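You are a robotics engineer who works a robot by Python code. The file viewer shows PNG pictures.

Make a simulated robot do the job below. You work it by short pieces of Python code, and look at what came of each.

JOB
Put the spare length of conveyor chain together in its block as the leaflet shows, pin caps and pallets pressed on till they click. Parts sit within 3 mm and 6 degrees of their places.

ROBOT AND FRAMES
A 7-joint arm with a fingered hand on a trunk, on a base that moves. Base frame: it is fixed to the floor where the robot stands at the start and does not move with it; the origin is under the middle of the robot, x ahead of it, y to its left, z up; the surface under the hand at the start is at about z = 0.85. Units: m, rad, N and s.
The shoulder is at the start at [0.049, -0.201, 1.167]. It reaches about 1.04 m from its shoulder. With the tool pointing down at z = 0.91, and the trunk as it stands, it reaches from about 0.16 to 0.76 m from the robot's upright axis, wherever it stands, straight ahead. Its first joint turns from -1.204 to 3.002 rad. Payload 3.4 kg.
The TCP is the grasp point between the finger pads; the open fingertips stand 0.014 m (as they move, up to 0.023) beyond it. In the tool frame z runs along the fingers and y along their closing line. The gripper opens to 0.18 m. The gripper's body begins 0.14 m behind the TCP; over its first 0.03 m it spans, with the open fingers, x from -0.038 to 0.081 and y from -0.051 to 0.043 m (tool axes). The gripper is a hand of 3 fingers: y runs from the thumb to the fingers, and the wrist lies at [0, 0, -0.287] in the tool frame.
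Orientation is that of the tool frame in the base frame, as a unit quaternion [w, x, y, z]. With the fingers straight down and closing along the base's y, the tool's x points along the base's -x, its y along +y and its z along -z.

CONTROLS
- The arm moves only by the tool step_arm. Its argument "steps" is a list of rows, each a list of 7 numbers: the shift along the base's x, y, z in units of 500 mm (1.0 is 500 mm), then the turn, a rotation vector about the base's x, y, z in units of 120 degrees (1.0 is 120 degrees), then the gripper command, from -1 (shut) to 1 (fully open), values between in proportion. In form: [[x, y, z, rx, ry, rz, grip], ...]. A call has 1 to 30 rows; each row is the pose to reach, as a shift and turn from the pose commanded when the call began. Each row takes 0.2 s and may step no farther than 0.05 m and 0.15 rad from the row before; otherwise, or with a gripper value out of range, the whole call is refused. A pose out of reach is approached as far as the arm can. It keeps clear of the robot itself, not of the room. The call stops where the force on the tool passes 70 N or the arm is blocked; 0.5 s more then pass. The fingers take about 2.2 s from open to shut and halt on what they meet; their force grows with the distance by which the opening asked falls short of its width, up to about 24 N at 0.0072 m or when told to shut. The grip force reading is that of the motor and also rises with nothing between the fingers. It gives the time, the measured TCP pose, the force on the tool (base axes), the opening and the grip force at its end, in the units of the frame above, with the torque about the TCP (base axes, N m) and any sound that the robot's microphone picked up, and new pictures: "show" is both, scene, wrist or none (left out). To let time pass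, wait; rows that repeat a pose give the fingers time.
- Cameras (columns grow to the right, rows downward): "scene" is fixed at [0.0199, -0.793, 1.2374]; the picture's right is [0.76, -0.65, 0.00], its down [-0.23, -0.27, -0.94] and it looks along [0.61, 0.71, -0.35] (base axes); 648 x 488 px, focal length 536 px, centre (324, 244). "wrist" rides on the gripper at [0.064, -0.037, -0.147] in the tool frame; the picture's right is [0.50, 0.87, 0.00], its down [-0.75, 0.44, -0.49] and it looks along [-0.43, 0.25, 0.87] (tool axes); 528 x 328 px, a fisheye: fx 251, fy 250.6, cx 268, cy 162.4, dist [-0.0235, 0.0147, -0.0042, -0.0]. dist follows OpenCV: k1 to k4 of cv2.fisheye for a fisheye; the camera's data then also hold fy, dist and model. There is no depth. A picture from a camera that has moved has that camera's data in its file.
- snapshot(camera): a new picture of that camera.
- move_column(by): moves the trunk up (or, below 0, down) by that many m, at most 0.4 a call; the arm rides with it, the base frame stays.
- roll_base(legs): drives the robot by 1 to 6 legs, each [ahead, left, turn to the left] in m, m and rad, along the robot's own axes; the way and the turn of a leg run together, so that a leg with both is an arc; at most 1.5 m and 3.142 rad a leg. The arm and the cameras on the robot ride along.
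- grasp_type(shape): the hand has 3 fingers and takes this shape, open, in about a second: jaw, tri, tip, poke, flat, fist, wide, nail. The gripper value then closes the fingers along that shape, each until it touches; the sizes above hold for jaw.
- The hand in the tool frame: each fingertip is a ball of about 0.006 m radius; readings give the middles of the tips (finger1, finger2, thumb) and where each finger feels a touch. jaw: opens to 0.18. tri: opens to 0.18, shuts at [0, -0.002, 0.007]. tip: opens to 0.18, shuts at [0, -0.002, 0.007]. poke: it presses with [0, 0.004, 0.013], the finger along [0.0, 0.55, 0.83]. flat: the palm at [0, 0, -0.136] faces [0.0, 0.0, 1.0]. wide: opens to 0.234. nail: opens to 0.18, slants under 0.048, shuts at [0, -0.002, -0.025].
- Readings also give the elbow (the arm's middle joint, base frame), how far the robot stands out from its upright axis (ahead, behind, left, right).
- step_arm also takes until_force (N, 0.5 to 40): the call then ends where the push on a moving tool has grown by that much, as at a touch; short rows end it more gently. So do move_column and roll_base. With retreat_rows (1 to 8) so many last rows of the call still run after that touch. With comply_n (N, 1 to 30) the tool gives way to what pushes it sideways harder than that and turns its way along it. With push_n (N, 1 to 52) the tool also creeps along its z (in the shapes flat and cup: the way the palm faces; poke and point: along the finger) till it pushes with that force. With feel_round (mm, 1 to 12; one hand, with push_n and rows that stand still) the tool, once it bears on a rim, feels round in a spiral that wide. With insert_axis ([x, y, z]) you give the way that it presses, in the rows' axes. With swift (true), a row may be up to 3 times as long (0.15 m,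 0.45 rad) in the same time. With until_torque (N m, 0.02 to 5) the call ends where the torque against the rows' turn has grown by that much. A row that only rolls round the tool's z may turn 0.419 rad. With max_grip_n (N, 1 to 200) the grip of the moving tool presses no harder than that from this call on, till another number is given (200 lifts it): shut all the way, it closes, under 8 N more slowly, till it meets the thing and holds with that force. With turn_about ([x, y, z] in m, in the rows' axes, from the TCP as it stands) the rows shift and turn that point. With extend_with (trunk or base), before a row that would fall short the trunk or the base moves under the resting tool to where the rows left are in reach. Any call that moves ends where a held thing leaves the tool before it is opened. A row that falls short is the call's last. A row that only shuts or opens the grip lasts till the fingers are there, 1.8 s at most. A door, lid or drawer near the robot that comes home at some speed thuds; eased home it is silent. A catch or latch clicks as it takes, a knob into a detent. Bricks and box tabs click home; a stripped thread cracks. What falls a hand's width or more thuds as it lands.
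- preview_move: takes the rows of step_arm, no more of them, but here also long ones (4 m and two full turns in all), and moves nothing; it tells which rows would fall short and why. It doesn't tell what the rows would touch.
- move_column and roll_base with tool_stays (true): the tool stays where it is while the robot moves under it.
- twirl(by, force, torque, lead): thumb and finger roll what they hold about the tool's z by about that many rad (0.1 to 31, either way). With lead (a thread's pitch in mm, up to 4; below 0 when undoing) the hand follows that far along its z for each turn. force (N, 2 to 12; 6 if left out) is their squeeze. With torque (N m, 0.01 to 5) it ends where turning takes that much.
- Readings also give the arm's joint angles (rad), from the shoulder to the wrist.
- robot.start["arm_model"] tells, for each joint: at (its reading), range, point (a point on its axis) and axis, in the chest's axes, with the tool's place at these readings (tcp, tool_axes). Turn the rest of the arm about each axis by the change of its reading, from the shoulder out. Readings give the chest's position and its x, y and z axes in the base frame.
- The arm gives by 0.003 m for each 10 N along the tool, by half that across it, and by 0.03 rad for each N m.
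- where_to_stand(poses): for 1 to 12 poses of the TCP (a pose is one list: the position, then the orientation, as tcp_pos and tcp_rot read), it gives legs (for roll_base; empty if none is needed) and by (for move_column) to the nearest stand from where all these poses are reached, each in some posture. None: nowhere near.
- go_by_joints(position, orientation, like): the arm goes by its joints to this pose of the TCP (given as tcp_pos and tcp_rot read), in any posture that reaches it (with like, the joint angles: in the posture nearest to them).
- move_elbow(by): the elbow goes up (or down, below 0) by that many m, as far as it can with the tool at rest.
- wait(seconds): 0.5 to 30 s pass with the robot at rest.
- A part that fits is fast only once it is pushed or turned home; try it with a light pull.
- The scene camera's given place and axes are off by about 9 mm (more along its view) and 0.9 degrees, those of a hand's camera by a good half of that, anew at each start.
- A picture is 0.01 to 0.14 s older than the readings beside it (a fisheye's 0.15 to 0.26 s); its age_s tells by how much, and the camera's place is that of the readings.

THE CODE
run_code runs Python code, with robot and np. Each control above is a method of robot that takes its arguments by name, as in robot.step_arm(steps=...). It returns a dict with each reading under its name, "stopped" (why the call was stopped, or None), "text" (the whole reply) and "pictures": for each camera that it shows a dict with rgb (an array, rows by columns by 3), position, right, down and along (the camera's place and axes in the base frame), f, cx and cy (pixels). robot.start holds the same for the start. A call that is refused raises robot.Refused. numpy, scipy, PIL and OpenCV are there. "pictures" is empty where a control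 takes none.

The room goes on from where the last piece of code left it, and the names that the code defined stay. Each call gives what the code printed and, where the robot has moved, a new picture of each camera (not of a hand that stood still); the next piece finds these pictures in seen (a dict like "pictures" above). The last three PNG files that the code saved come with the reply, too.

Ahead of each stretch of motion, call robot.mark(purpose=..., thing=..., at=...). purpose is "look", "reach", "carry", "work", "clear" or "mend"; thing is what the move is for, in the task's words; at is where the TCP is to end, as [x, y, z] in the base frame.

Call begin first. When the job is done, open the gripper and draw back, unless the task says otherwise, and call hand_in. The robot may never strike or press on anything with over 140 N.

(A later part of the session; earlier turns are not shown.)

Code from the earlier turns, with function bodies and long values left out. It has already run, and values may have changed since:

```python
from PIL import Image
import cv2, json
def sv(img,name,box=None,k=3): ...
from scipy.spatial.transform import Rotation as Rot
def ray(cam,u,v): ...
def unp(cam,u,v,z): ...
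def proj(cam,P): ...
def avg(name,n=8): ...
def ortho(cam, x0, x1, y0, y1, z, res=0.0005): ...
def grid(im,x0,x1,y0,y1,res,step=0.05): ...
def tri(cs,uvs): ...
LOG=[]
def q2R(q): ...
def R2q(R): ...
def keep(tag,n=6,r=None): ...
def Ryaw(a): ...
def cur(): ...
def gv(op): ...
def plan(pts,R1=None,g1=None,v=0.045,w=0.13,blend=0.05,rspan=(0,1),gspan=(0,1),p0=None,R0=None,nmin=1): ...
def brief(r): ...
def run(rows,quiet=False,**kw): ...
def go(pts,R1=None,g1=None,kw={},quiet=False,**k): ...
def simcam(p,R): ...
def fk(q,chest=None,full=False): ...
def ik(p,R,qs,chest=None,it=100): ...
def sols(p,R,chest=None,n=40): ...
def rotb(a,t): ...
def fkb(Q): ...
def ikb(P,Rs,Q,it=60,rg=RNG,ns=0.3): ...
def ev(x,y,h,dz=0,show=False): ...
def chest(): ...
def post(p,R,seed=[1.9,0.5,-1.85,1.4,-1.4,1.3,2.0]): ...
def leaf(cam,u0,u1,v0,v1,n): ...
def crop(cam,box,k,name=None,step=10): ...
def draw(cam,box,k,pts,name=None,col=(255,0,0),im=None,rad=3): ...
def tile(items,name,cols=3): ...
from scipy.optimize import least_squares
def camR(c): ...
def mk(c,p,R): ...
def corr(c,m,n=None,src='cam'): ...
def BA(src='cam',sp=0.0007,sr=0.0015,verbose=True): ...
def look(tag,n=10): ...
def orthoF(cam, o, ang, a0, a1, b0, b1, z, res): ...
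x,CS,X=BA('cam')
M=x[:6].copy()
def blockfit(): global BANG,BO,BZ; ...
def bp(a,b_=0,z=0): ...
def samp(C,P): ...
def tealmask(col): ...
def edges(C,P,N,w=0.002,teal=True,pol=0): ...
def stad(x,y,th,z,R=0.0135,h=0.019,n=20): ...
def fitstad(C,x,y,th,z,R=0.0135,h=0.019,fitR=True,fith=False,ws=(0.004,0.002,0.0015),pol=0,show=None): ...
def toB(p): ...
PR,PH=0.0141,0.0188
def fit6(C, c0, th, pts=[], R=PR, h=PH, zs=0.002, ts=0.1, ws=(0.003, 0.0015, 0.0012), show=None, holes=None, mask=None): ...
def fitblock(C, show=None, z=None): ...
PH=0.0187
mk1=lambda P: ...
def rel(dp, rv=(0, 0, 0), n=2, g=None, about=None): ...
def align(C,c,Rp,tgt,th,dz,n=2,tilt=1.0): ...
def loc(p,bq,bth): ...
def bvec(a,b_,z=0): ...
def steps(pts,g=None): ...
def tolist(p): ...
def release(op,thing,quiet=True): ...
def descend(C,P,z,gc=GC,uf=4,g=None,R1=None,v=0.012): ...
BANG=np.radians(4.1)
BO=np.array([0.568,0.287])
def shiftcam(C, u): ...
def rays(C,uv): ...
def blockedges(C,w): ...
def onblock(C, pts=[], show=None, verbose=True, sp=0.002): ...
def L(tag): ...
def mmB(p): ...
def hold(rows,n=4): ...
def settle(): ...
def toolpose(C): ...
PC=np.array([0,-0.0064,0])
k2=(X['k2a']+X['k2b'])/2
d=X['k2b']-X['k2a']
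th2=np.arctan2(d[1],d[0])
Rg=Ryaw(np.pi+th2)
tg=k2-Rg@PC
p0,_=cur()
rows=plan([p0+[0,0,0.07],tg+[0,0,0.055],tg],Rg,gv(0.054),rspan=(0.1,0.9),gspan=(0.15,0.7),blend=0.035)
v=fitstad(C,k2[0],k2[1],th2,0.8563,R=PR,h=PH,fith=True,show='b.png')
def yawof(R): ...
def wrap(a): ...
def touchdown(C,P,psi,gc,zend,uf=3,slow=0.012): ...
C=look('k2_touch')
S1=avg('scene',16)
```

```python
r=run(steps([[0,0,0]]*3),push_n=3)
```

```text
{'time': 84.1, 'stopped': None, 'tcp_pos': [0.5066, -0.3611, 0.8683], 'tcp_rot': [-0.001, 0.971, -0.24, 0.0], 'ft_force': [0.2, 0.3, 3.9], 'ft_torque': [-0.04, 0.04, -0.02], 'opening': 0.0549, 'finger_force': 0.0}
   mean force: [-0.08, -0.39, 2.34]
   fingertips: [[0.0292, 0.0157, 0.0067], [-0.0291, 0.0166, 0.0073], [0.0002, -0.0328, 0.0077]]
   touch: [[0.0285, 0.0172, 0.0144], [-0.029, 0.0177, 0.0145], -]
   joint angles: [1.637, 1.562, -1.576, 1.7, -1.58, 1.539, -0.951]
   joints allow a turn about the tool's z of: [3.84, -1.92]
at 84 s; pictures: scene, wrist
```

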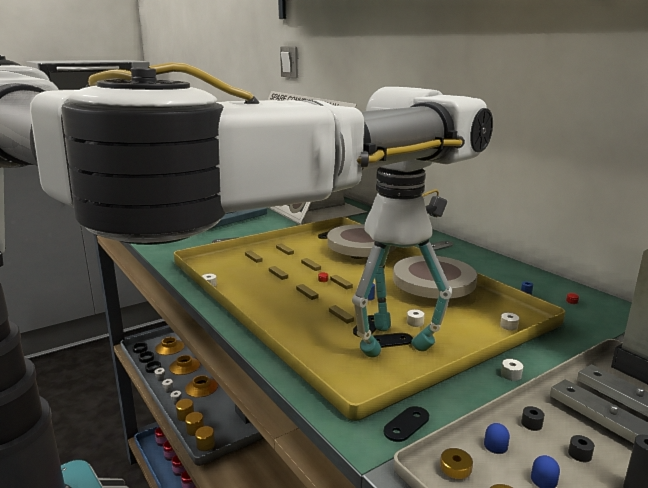

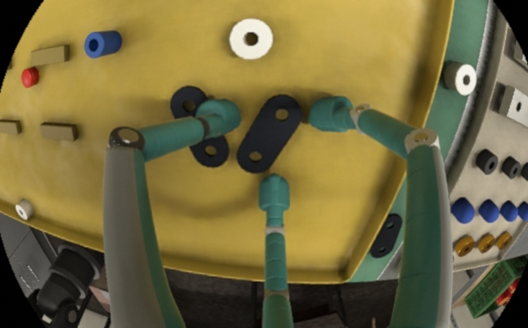

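```python
robot.mark(purpose='carry',thing='black inner plate onto pins 2 and 3',at=tolist(bp(-0.0375,-0.0064,0.89)))
r=run([[0,0,0,0,0,0,-1]]*2,push_n=2,max_grip_n=6)
r=run(hold(steps([[0,0,0.003],[0,0,0.009],[0,0,0.017]]),2))
C=look('k2_lift');print(toolpose(C)[0]);crop(C,(190,70,360,210),6,'a.png')
S1=avg('scene',16);crop(S1,(345,300,445,365),14,'c.png',step=5);
```

```text
{'time': 85.8, 'stopped': None, 'tcp_pos': [0.5068, -0.3612, 0.8693], 'tcp_rot': [-0.002, 0.971, -0.24, 0.0], 'ft_force': [-1.1, -1.5, 4.6], 'ft_torque': [0.06, -0.04, -0.02], 'opening': 0.0314, 'finger_force': 5.2}
   mean force: [-0.12, -0.7, 3.66]
   fingertips: [[0.0149, 0.0099, 0.0058], [-0.0142, 0.0111, 0.0057], [-0.0006, -0.019, 0.0069]]
   touch: [[0.0162, 0.0075, 0.0132], [-0.0164, 0.0079, 0.0132], [-0.0002, -0.0192, 0.0124]]
   joint angles: [1.637, 1.562, -1.574, 1.698, -1.578, 1.539, -0.953]
   joints allow a turn about the tool's z of: [3.84, -1.92]
{'time': 87.0, 'stopped': None, 'tcp_pos': [0.5052, -0.3609, 0.8851], 'tcp_rot': [0.001, 0.971, -0.239, -0.002], 'ft_force': [0.4, -0.5, -0.8], 'ft_torque': [-0.01, -0.03, 0.02], 'opening': 0.0301, 'finger_force': 6.1}
   mean force: [0.21, 0.13, -0.31]
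   fingertips: [[0.0131, 0.0113, 0.0043], [-0.0125, 0.0108, 0.0054], [-0.0006, -0.019, 0.0069]]
   touch: [[0.0147, 0.007, 0.0123], [-0.0143, 0.0067, 0.0122], [-0.0005, -0.0199, 0.0129]]
   joint angles: [1.653, 1.56, -1.548, 1.702, -1.578, 1.587, -0.948]
   joints allow a turn about the tool's z of: [3.84, -1.92]
[ 0.5069 -0.3601  0.8852]
at 87 s; pictures: scene, wrist, a.png, c.png
```

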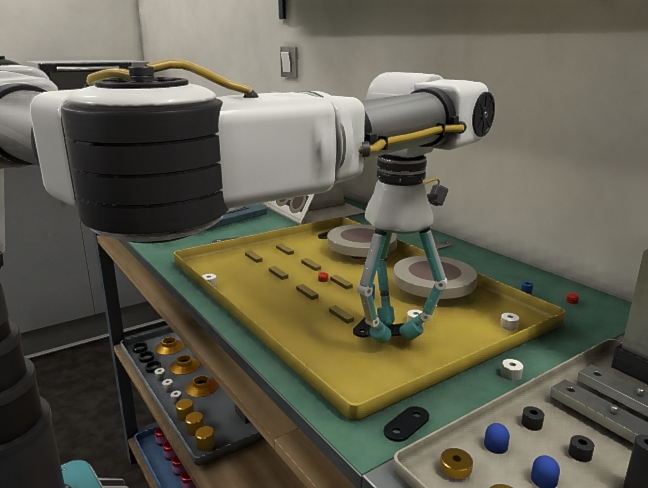

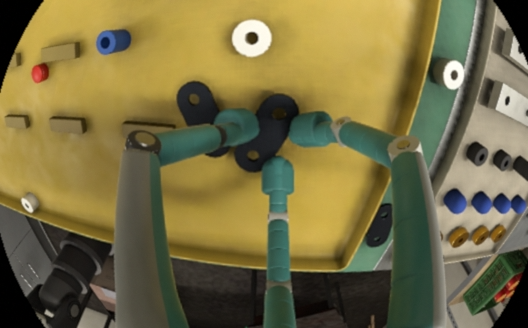

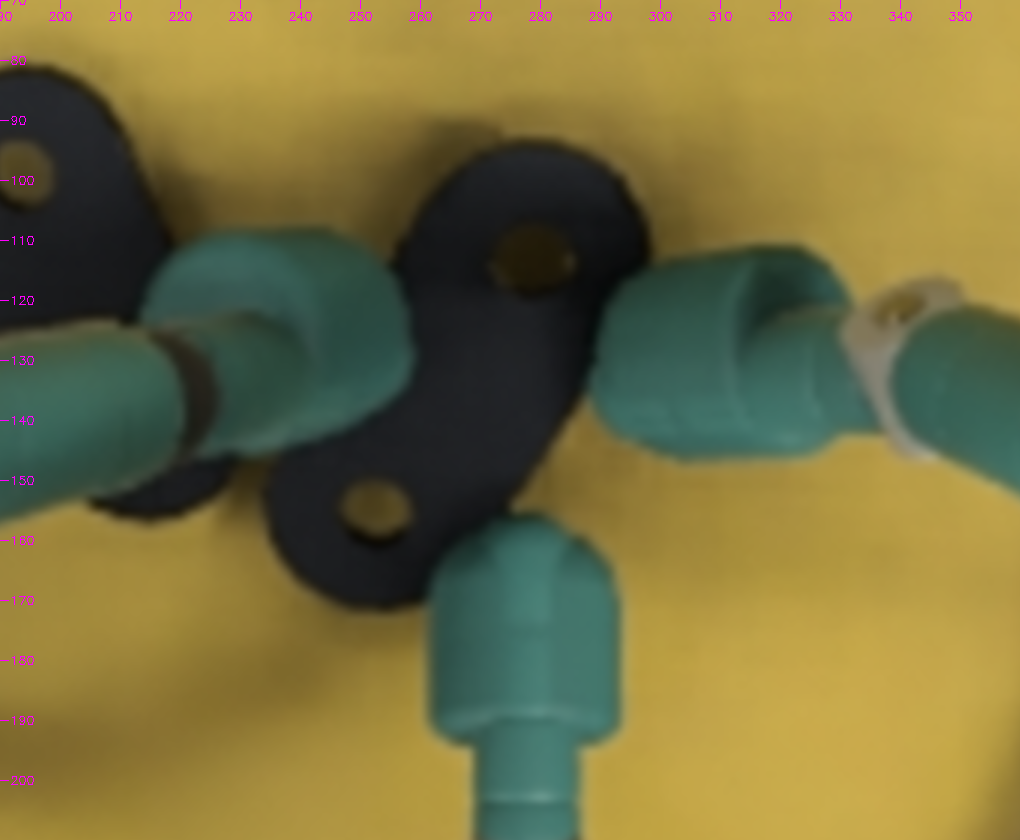

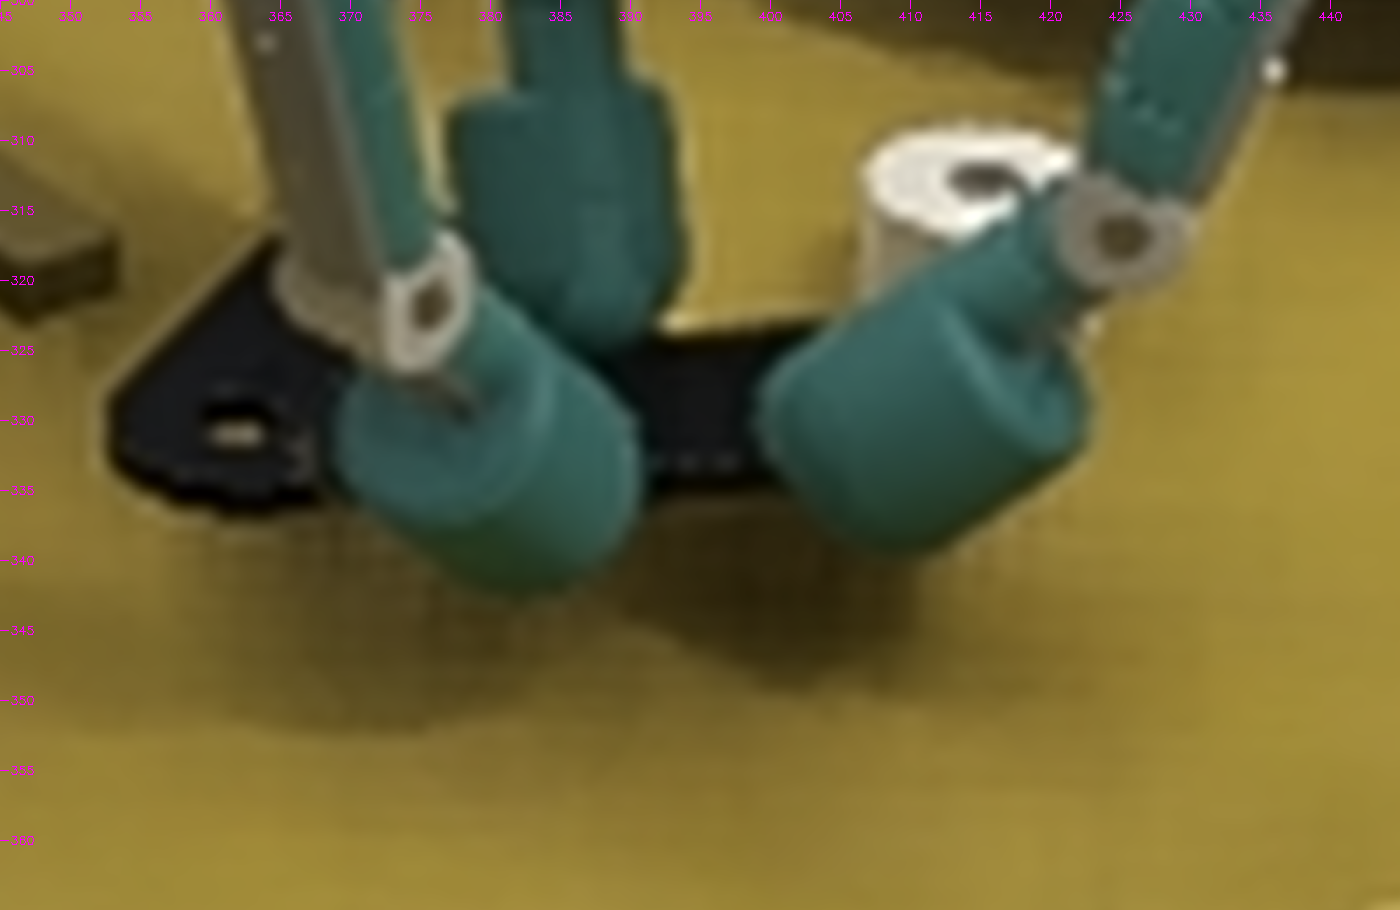

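```python
def patch(C,P,half=0.008,res=0.00008,label='',rings=(0.0034,)):
    A,B=np.meshgrid(np.arange(-half,half,res),np.arange(half,-half,-res))
    uv=proj(C,np.array(P)+A[...,None]*bvec(1,0)+B[...,None]*bvec(0,1)).astype(np.float32)
    im=cv2.remap(C['rgb'],uv[...,0],uv[...,1],cv2.INTER_LANCZOS4);c0=int(round(half/res))
    for r_ in rings:
        for a in np.linspace(0,2*np.pi,17)[:-1]: cv2.circle(im,(int(round(c0+r_/res*np.cos(a))),int(round(c0+r_/res*np.sin(a)))),1,(255,0,0),-1)
    cv2.circle(im,(c0,c0),1,(0,0,255),-1);cv2.putText(im,label,(3,14),0,0.45,(255,0,255),1)
    return im
PA=np.array([-0.0940,-0.0566,-0.0184,0.0190,0.0564,0.0938]);PB=np.zeros(6)
PZ=np.array([0.9143,0.9143,0.908,0.908,0.9143,0.9143])
CB={t:onblock(L(t)) for t in ('G_down6','G_rel','B_hover2','B_down2','B_rel')}
im=np.concatenate([np.concatenate([patch(c_,bp(PA[i],PB[i],PZ[i]),res=0.000064,label=t+' %d'%(i+1)) for i in range(6)],1) for t,c_ in CB.items()],0)
Image.fromarray(im).save('a.png')
```

```text
cam shift mm [ 1.26 -0.22 -0.94] deg [ 0.06 -0.19  0.05] edges [(69, -0.0), (107, -0.05), (0, 0), (35, -0.0)] pts []
cam shift mm [ 0.95 -0.8  -0.73] deg [ 0.01 -0.05  0.03] edges [(88, 0.01), (95, -0.01), (0, 0), (23, 0.01)] pts []
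cam shift mm [-0.5  -0.23  0.46] deg [ 0.03 -0.03 -0.23] edges [(85, -0.03), (98, 0.0), (40, -0.01), (5, 0.05)] pts []
cam shift mm [-1.07  0.33 -0.36] deg [ 0.11  0.01 -0.21] edges [(64, -0.04), (110, -0.05), (37, -0.01), (10, 0.09)] pts []
cam shift mm [-1.52  0.26 -0.18] deg [ 0.03  0.01 -0.22] edges [(74, -0.05), (109, -0.06), (37, 0.03), (13, 0.05)] pts []
at 87 s; pictures: a.png
```

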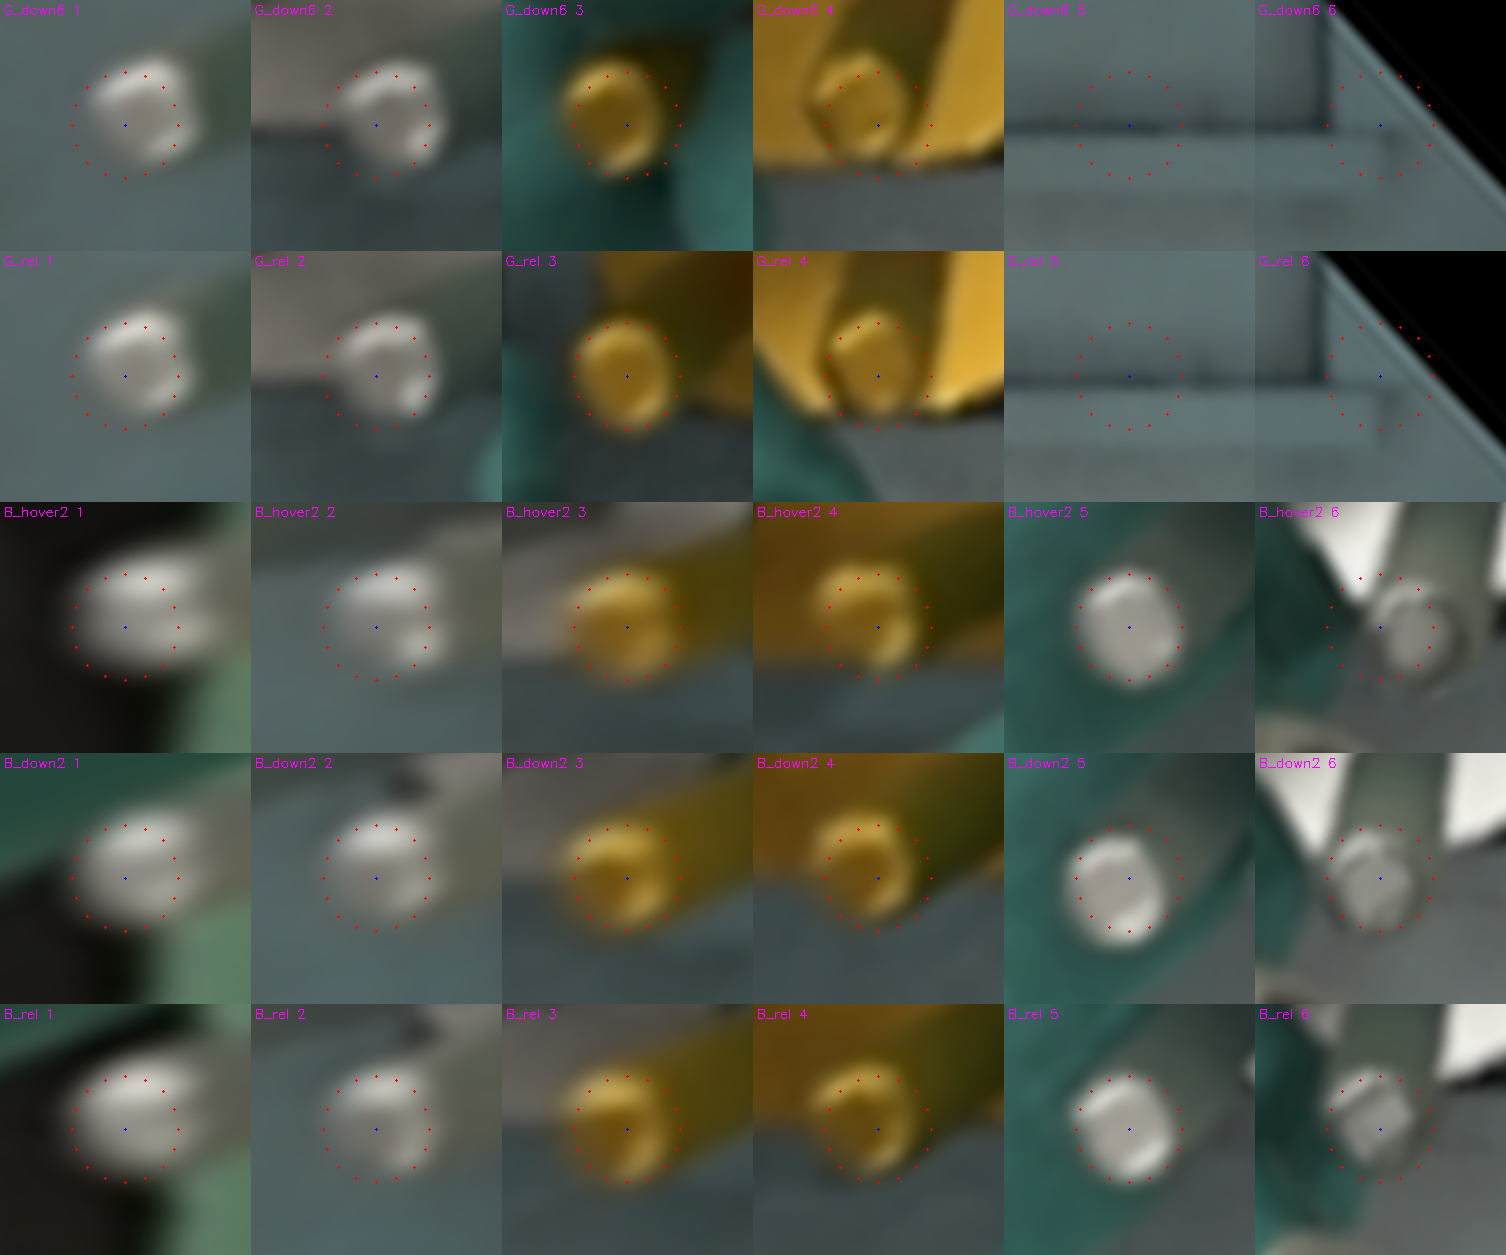

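```python
PA=np.array([-93.8,-56.4,-18.7,18.5,56.0,93.4])*1e-3;PB=np.array([0.3,0.1,-0.1,0.3,-0.1,0.3])*1e-3
def inhand(C,zt=0.011,c_t=(0,-0.0064),show=None,ws=(0.004,0.002,0.0012),ts=0.03,zs=0.0007):
    p,R=toolpose(C);c0=p+R@np.array([c_t[0],c_t[1],zt]);th=np.arctan2(R[1,0],R[0,0])
    c,Rp=fit6(C,c0,th,[],R=PR,h=0.01875,zs=zs,ts=ts,ws=ws,show=show)
    ct=R.T@(c-p);Rt=R.T@Rp;print('in hand',(ct*1e3).round(2),'yaw',np.degrees(np.arctan2(Rt[1,0],Rt[0,0])).round(2))
    return ct,Rt,c,Rp
ct,Rt,c,Rp=inhand(C,show='a.png')
def over(i,j):
    P=(bp(PA[i],PB[i])+bp(PA[j],PB[j]))/2;return P,BANG+np.arctan2(PB[j]-PB[i],PA[j]-PA[i])
def toolfor(P,th,ct,Rt,flip=False):
    psi=th+np.pi+np.arctan2(Rt[1,0],Rt[0,0])+(np.pi if flip else 0);R=Ryaw(psi);return P-R@ct,R
P,th=over(1,2);P[2]=0.9143+0.005+0.0035
tg,Rb=toolfor(P,th,ct,Rt);print(tg)
def est():
    # best estimate of the present pose: reading and camera together
    p,R=cur();c_=LOG[-1]
    if np.allclose(c_['tcp'],p): 
        p2,R=toolpose(corr(c_,M));p=(p+2*p2)/3
    return p,R
p0,R0=est()
rows=plan([p0+[0,0,0.05],tg+[0,0,0.025],tg],Rb,rspan=(0.1,0.85),blend=0.03,v=0.04,p0=p0,R0=R0)
r=run(hold(rows))
C=onblock(look('k2_hover'));crop(C,(180,30,370,230),5,'b.png');
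```

```text
pose [ 0.509  -0.3539  0.8711] tilt [0.24 0.75] yaw -27.17 n 47 med 0.16 pts []
in hand [-0.97 -6.59 14.08] yaw -0.52
[0.5319 0.2778 0.9369]
{'time': 92.1, 'stopped': None, 'tcp_pos': [0.5334, 0.2789, 0.9381], 'tcp_rot': [-0.002, 1.0, 0.026, 0.003], 'ft_force': [0.1, 0.2, -0.7], 'ft_torque': [0.0, 0.02, -0.01], 'opening': 0.03, 'finger_force': 6.0}
   mean force: [0.06, 0.26, -0.87]
   fingertips: [[0.0131, 0.0113, 0.0043], [-0.0125, 0.0108, 0.0054], [-0.0006, -0.019, 0.0069]]
   touch: [[0.0137, 0.0083, 0.0117], [-0.0136, 0.0067, 0.0118], [-0.0008, -0.0213, 0.0122]]
   joint angles: [1.744, 0.141, -1.525, 1.557, -1.499, 1.625, -0.206]
   joints allow a turn about the tool's z of: [3.142, -2.793]
cam shift mm [ 3.72  0.29 -0.19] deg [-0.    0.01  0.37] edges [(78, 0.02), (81, 0.01), (0, 0), (39, -0.04)] pts []
at 92 s; pictures: scene, wrist, a.png, b.png
```

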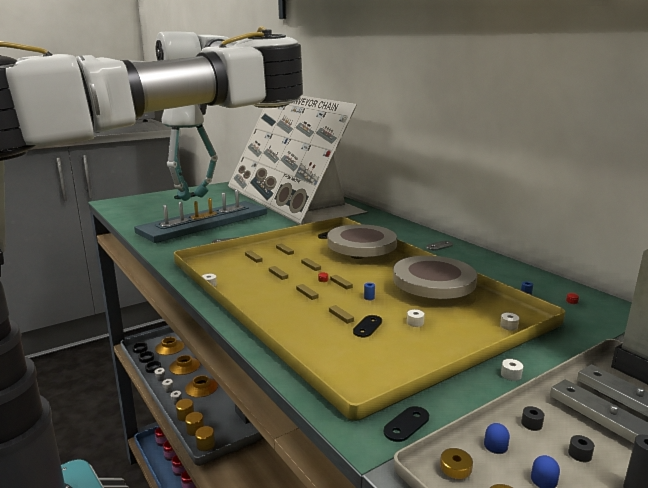

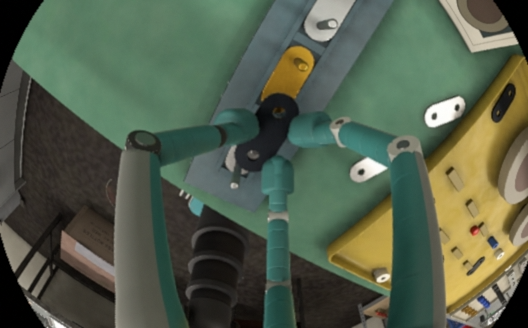

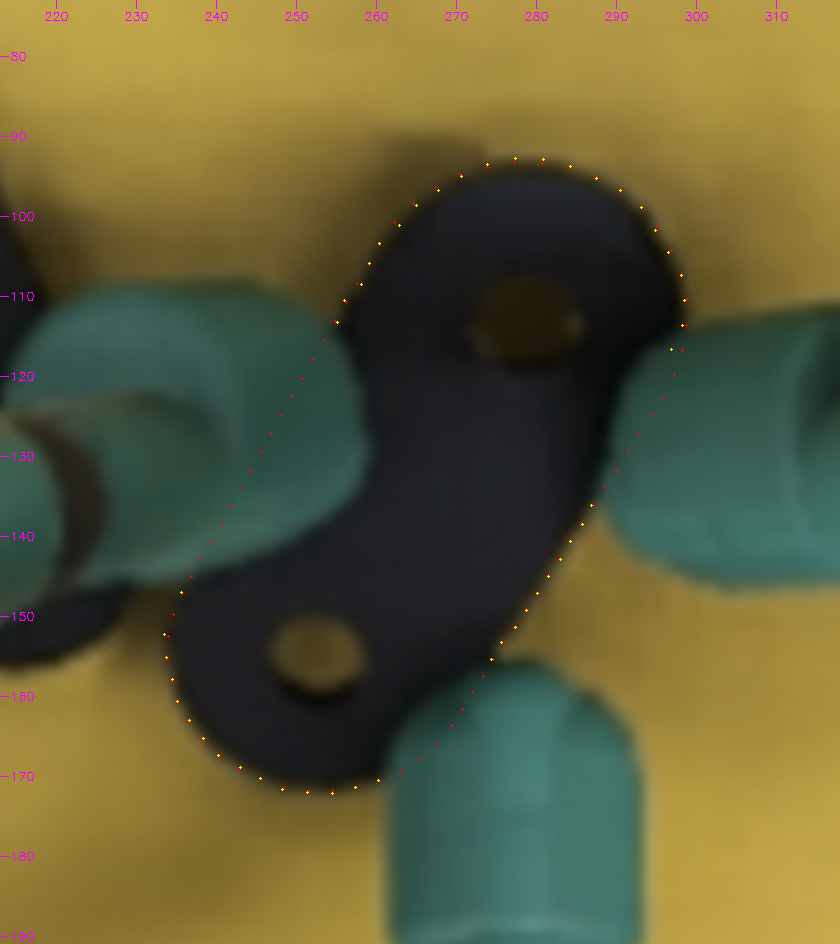

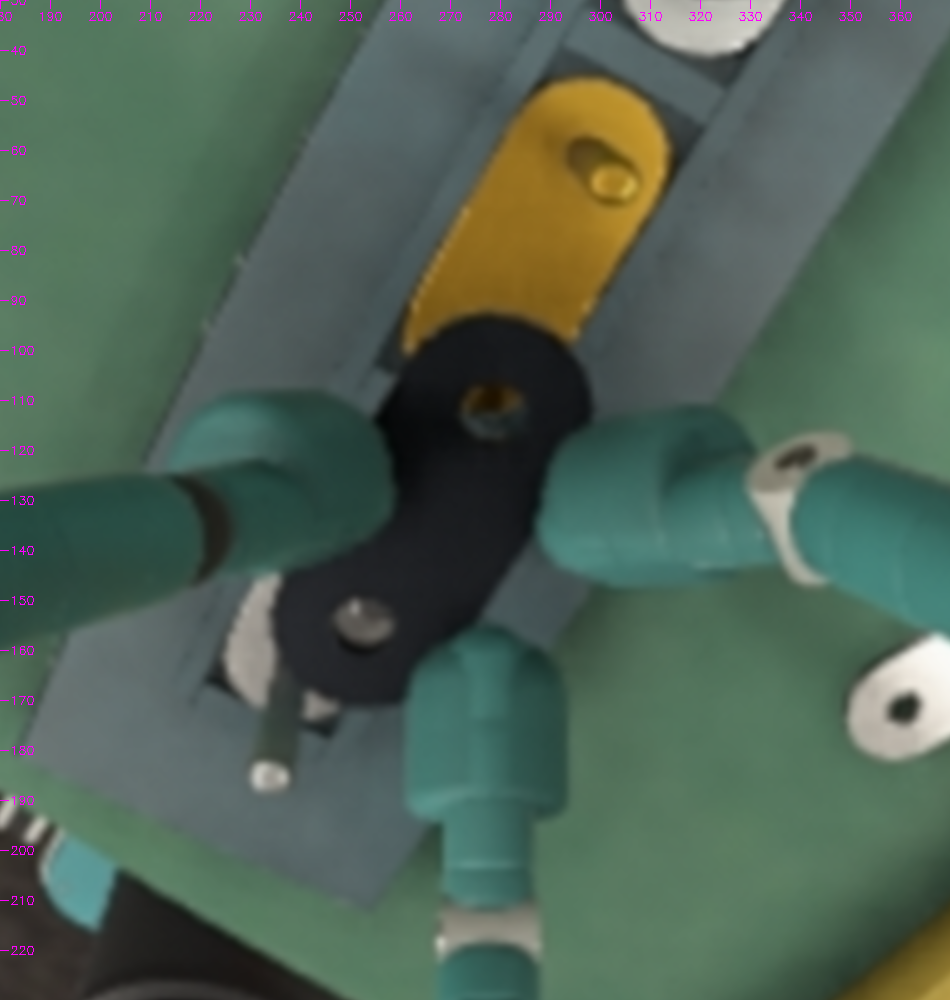

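```python
C0=L('k2_hover')
im=np.concatenate([np.concatenate([patch(c_,bp(PA[i],PB[i],PZ[i]),res=0.000064,label=' %d'%(i+1)) for i in range(6)],1) for c_ in (C0,C)],0)
Image.fromarray(im).save('a.png')
Image.fromarray(np.concatenate([orthoF(c_,BO,BANG,-0.16,0.12,-0.05,0.05,BZ,0.0002) for c_ in (C0,C)],0)).save('b.png')
```

```text
at 92 s; pictures: a.png, b.png
```

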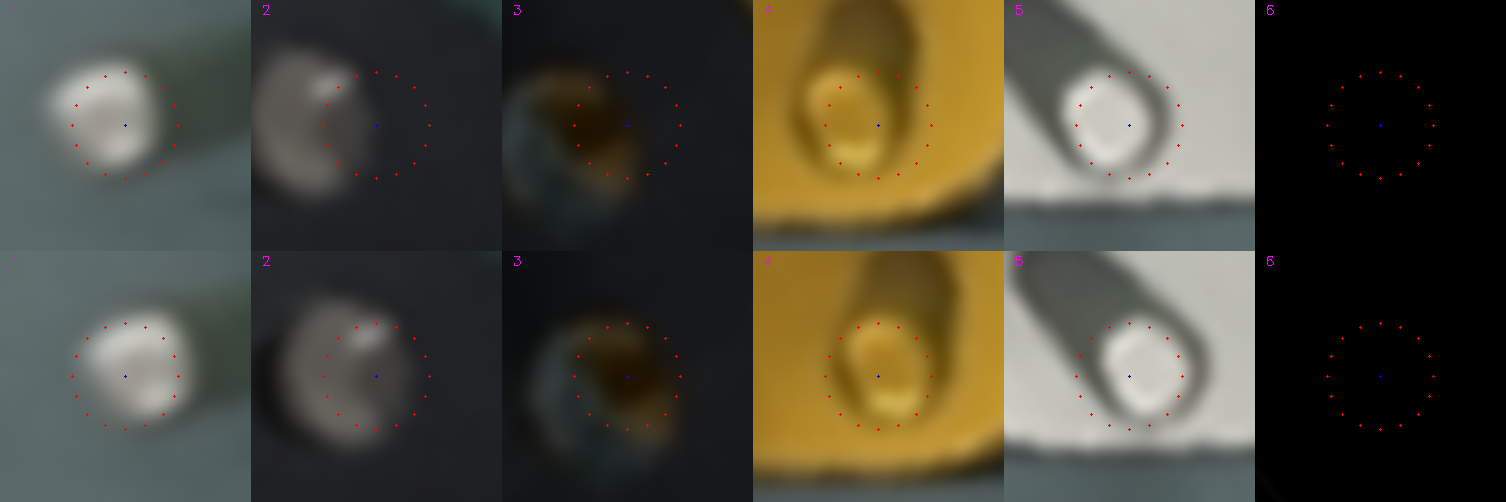

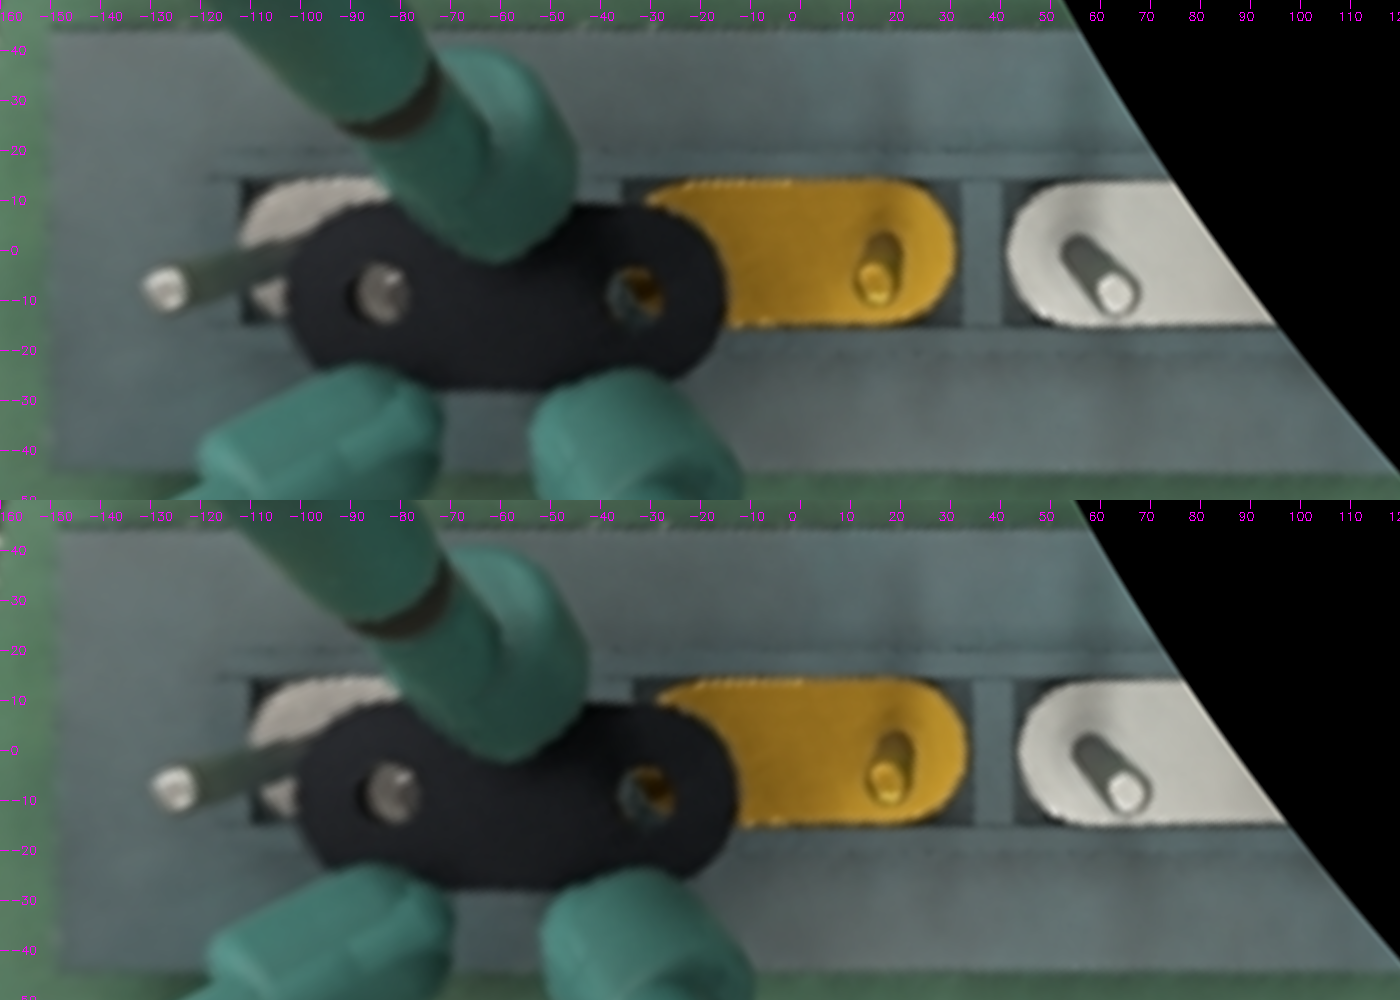

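```python
def pinpts(C,offs): return [((PA[i-1],PB[i-1],PZ[i-1]),proj(C,bp(PA[i-1]+o[0]*1e-3,PB[i-1]+o[1]*1e-3,PZ[i-1]))) for i,o in offs.items()]
def pinsheet(C,idx=range(6),name='a.png'):
    Image.fromarray(np.concatenate([patch(C,bp(PA[i],PB[i],PZ[i]),res=0.00005,half=0.0075,label=' %d'%(i+1)) for i in idx],1)).save(name)
C=onblock(C0,pinpts(C,{1:(0.6,0.3),4:(0.6,0.4),5:(1.1,0.4)}))
ct,Rt,c,Rp=inhand(C,zt=0.0135,c_t=ct[:2],show='b.png')
print(mmB(c),c[2],np.degrees(np.arctan2(Rp[1,0],Rp[0,0])-BANG),mmB(over(1,2)[0]),np.degrees(over(1,2)[1]-BANG))
pinsheet(C,range(5))
```

```text
cam shift mm [ 2.27 -0.7   0.01] deg [0.03 0.25 0.14] edges [(77, -0.01), (82, 0.01), (0, 0), (39, 0.03)] pts [ 0.1  0.2  0.4 -0.  -0.   0.5]
pose [0.5322 0.2861 0.925 ] tilt [0.68 0.48] yaw 3.78 n 41 med 0.12 pts []
in hand [-0.77 -6.7  14.23] yaw -0.66
[-35.74   1.61] 0.9249814316599732 -0.3123000970746024 [-37.55  -0.  ] -0.3039535385777764
at 92 s; pictures: b.png, a.png
```

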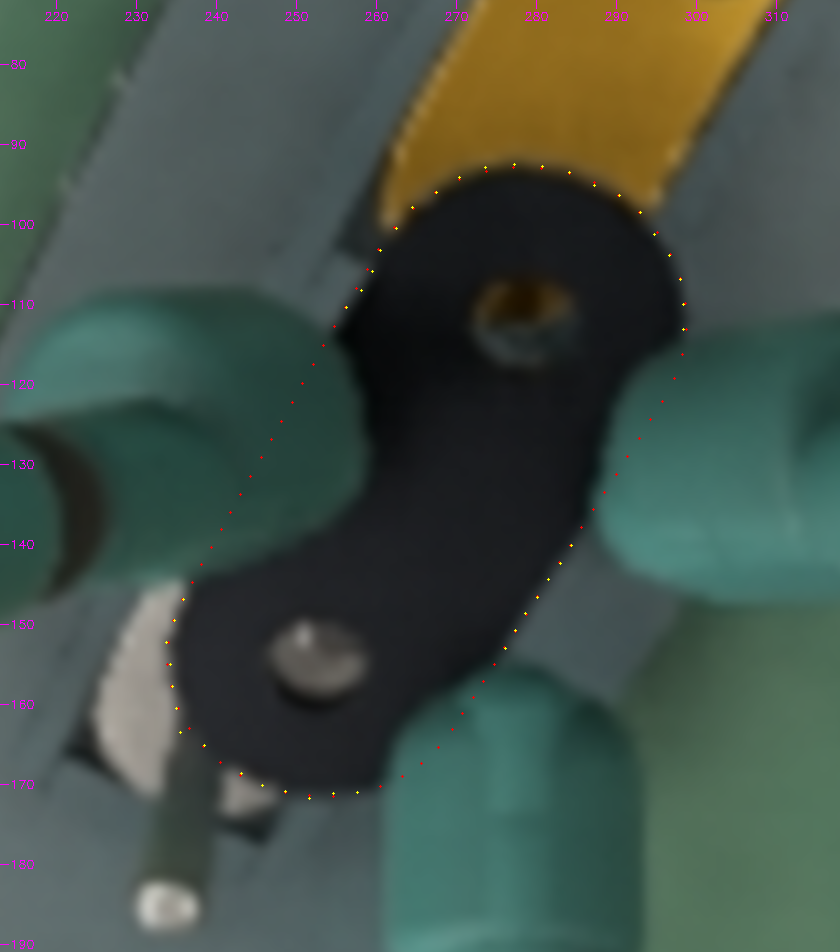

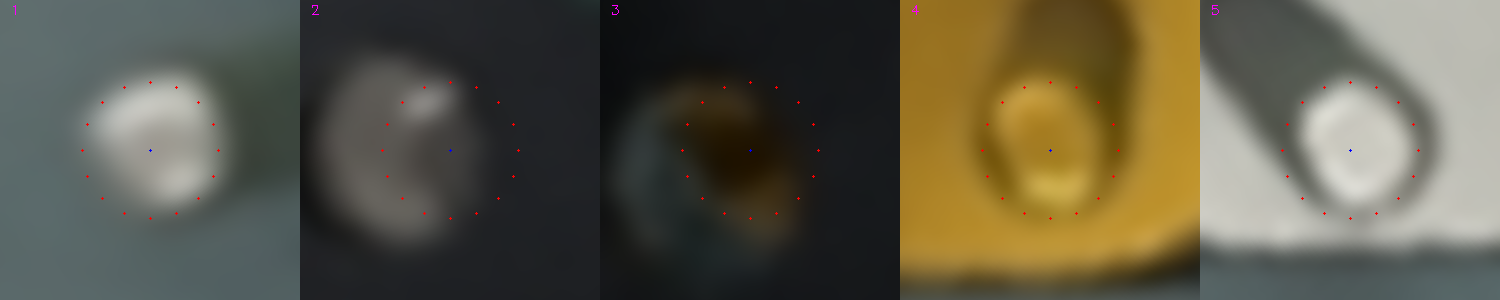

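```python
def fitcirc(C,P,r0,w=0.0015,pol=0,n=36,teal=False,rs=0.001,mask=None):
    v=np.array([P[0],P[1],r0]);a=np.linspace(0,2*np.pi,n,endpoint=False);N=np.c_[np.cos(a),np.sin(a),0*a]
    for ww in (w*1.5,w,w*0.7):
        E,ok,st=edges(C,np.r_[v[:2],P[2]]+v[2]*N,N,ww,teal=teal,pol=pol)
        if mask is not None: ok&=mask(N)
        o=least_squares(lambda u:np.r_[(np.linalg.norm(E[ok,:2]-u[:2],axis=1)-u[2])/0.0002,(u[2]-r0)/rs],v,loss='soft_l1',x_scale=0.001);v=o.x
    return np.r_[v[:2],P[2]],v[2],int(ok.sum()),np.median(np.abs(o.fun[:-1]))*0.2
for z in (0.9215,0.923,0.9245):
    h1=unp(C,252.8,154.4,z);h2=unp(C,278.7,112.3,z);print(z,mmB(h1),mmB(h2),np.linalg.norm(h1-h2))
    o1=fitcirc(C,h1,0.0038,pol=-1);o2=fitcirc(C,h2,0.0038,pol=-1);print('   ',mmB(o1[0]),o1[1:],mmB(o2[0]),o2[1:],np.linalg.norm(o1[0]-o2[0]))
Ck=L('k2_touch');p,R=toolpose(Ck)
for dz in (0.013,0.0145,0.016):
    o1=fitcirc(Ck,unp(Ck,255,156.5,p[2]-dz),0.0038,pol=-1);o2=fitcirc(Ck,unp(Ck,281.5,114.5,p[2]-dz),0.0038,pol=-1);print(dz,o1[1],o2[1],np.linalg.norm(o1[0]-o2[0]))
```

```text
0.9215 [-55.71   1.36] [-17.48   0.81] 0.038233183411943705
    [-55.53   1.39] (np.float64(0.003962903784053701), 36, np.float64(0.1593581843370782)) [-17.4    0.97] (np.float64(0.004373243415674254), 31, np.float64(0.1371026374517477)) 0.03814086144651742
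0.923 [-54.99   1.64] [-17.1    1.09] 0.037892686386596874
    [-54.81   1.67] (np.float64(0.003927816901700315), 36, np.float64(0.15813462689825172)) [-17.02   1.25] (np.float64(0.004334328470775835), 31, np.float64(0.13571702923686949)) 0.03780118457996182
0.9245 [-54.27   1.91] [-16.72   1.37] 0.037552189361250154
    [-54.09   1.94] (np.float64(0.0038927332578585273), 36, np.float64(0.15690767684110007)) [-16.64   1.53] (np.float64(0.004295416402698031), 31, np.float64(0.13433846776077576)) 0.0374615028984636
0.013 0.003831988033990437 0.004045218047449647 0.03744948426382985
0.0145 0.0038670065106539988 0.004082144706535464 0.03779339398298387
0.016 0.003902022051261597 0.004119067075327864 0.038137305391105464
at 92 s; pictures: none, as the robot has not moved
```

```python
def thread(C,c,d,rv,zs,uf=2.5):
    p,R=toolpose(C);rows=[]
    for k,z in enumerate(zs): rows+=rel(np.r_[d[0],d[1],-z*1e-3],rv,1,about=c-p)
    return run(rows,until_force=uf)
r=thread(C,c,bvec(-0.0018,-0.0015),[0,0,0.005],[1,3,5,6.5,8,9.5,11,12.5,14,15.5,18,23,28,33,38,43,46,48,50,52,54])
C=onblock(look('k2_down'));print(toolpose(C)[0]);crop(C,(180,30,370,230),5,'b.png')
S1=avg('scene',16);crop(S1,(150,180,250,235),14,'c.png',step=5);
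```

```text
{'time': 96.8, 'stopped': "stopped in row 21: the force on the tool changed by as much as was asked; the commanded pose now lies on the row's line, as far along as the tool got", 'tcp_pos': [0.5302, 0.2772, 0.8868], 'tcp_rot': [-0.003, 1.0, 0.031, 0.001], 'ft_force': [-0.3, -0.1, -0.7], 'ft_torque': [0.01, 0.02, 0.02], 'opening': 0.03, 'finger_force': 6.0}
   fingertips: [[0.0115, 0.01, 0.0047], [-0.0125, 0.0108, 0.0054], [-0.0006, -0.019, 0.0069]]
   touch: [[0.0149, 0.007, 0.0116], [-0.0141, 0.0065, 0.0118], [0.0006, -0.0206, 0.0138]]
   joint angles: [1.677, 0.154, -1.574, 1.58, -1.564, 1.564, -0.208]
   joints allow a turn about the tool's z of: [3.142, -2.793]
   stopped in row 21: the force on the tool changed by as much as was asked; the commanded pose now lies on the row's line, as far along as the tool got
cam shift mm [ 1.16  0.24 -0.05] deg [0.12 0.07 0.  ] edges [(76, -0.01), (82, -0.03), (0, 0), (36, -0.03)] pts []
[0.5313 0.2769 0.8887]
at 97 s; pictures: scene, wrist, b.png, c.png
```

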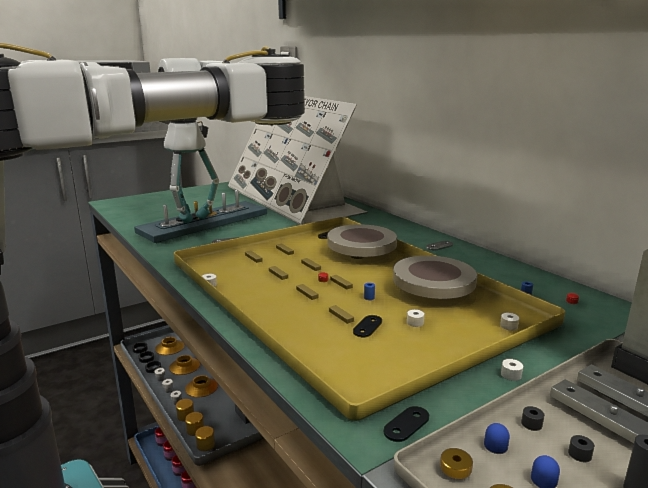

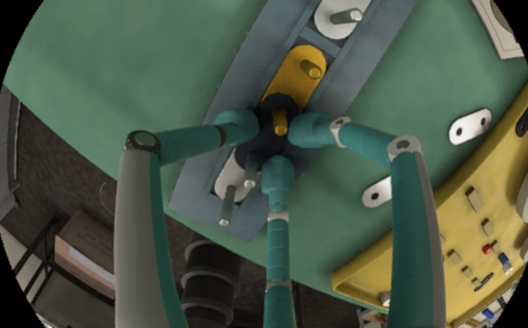

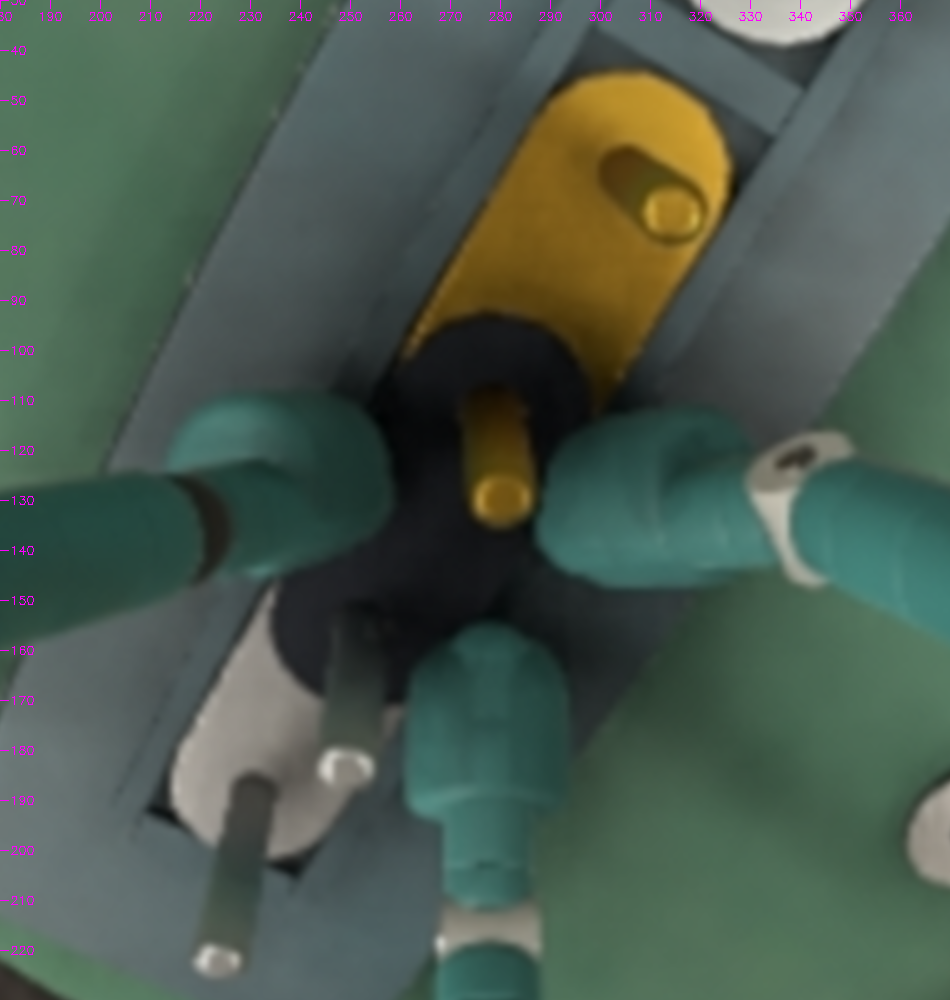

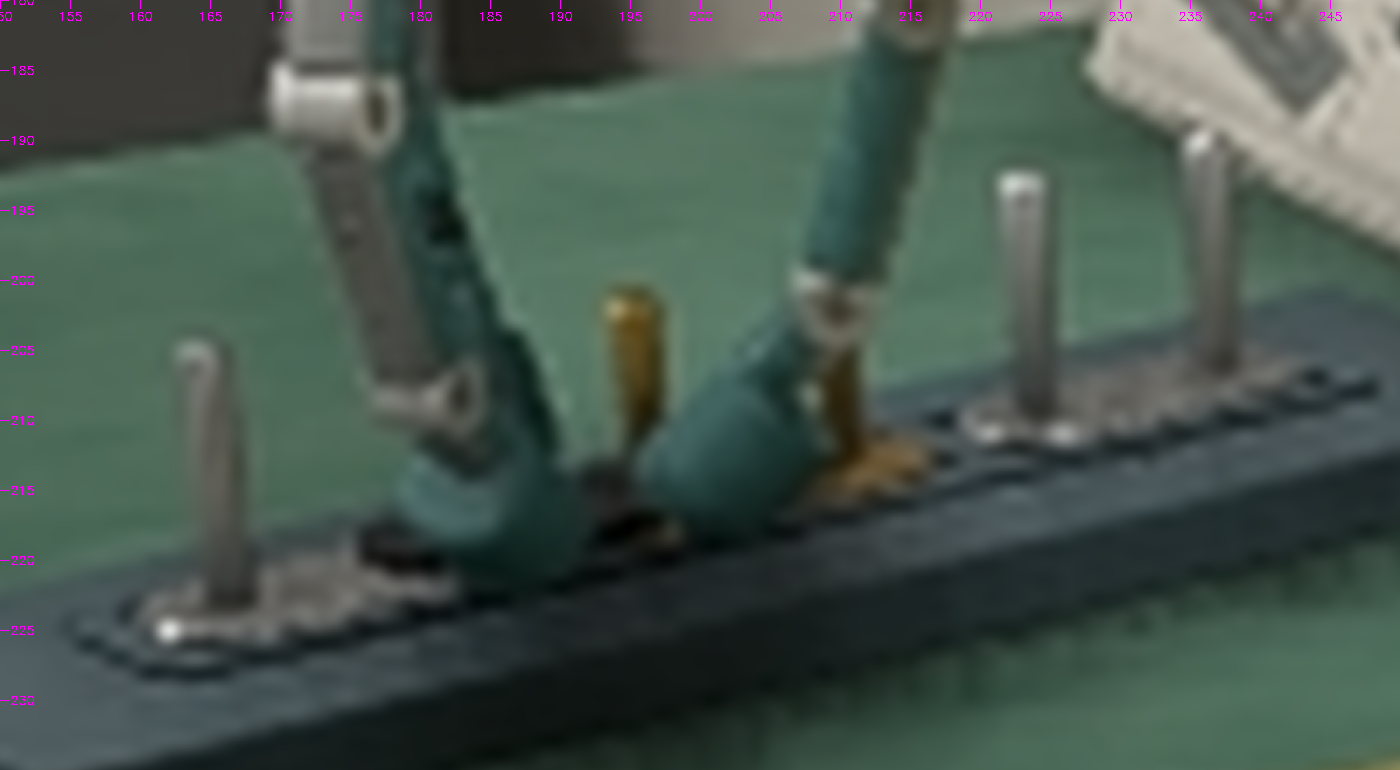

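```python
release(0.044,'black inner plate')
C=onblock(look('k2_rel'));crop(C,(180,30,370,230),4,'c.png')
PC=np.array([0,-0.0066,0])
k1=(X['k1a']+X['k1b'])/2;d=X['k1b']-X['k1a'];th1=np.arctan2(d[1],d[0]);Rg=Ryaw(th1)
tg=k1-Rg@PC;tg[2]=0.89
robot.mark(purpose='reach',thing='second black inner plate',at=tolist([tg[0],tg[1],0.869]))
p0,R0=est()
rows=plan([p0+[0,0,0.075],tg+[0,0,0.06],tg],Rg,gv(0.048),rspan=(0.1,0.95),gspan=(0.15,0.7),blend=0.03,p0=p0,R0=R0,w=0.148)
print(len(rows),robot.preview_move(steps=rows[:30])['text'])
```

```text
cam shift mm [0.77 0.03 0.01] deg [ 0.09  0.07 -0.04] edges [(70, 0.0), (83, -0.02), (0, 0), (38, -0.01)] pts []
25 every row is in reach
fingertips at the last pose, as now bent (base frame): [[0.484, -0.297, 0.882], [0.529, -0.28, 0.882], [0.521, -0.328, 0.882]]
at 98 s; pictures: scene, wrist, c.png
```

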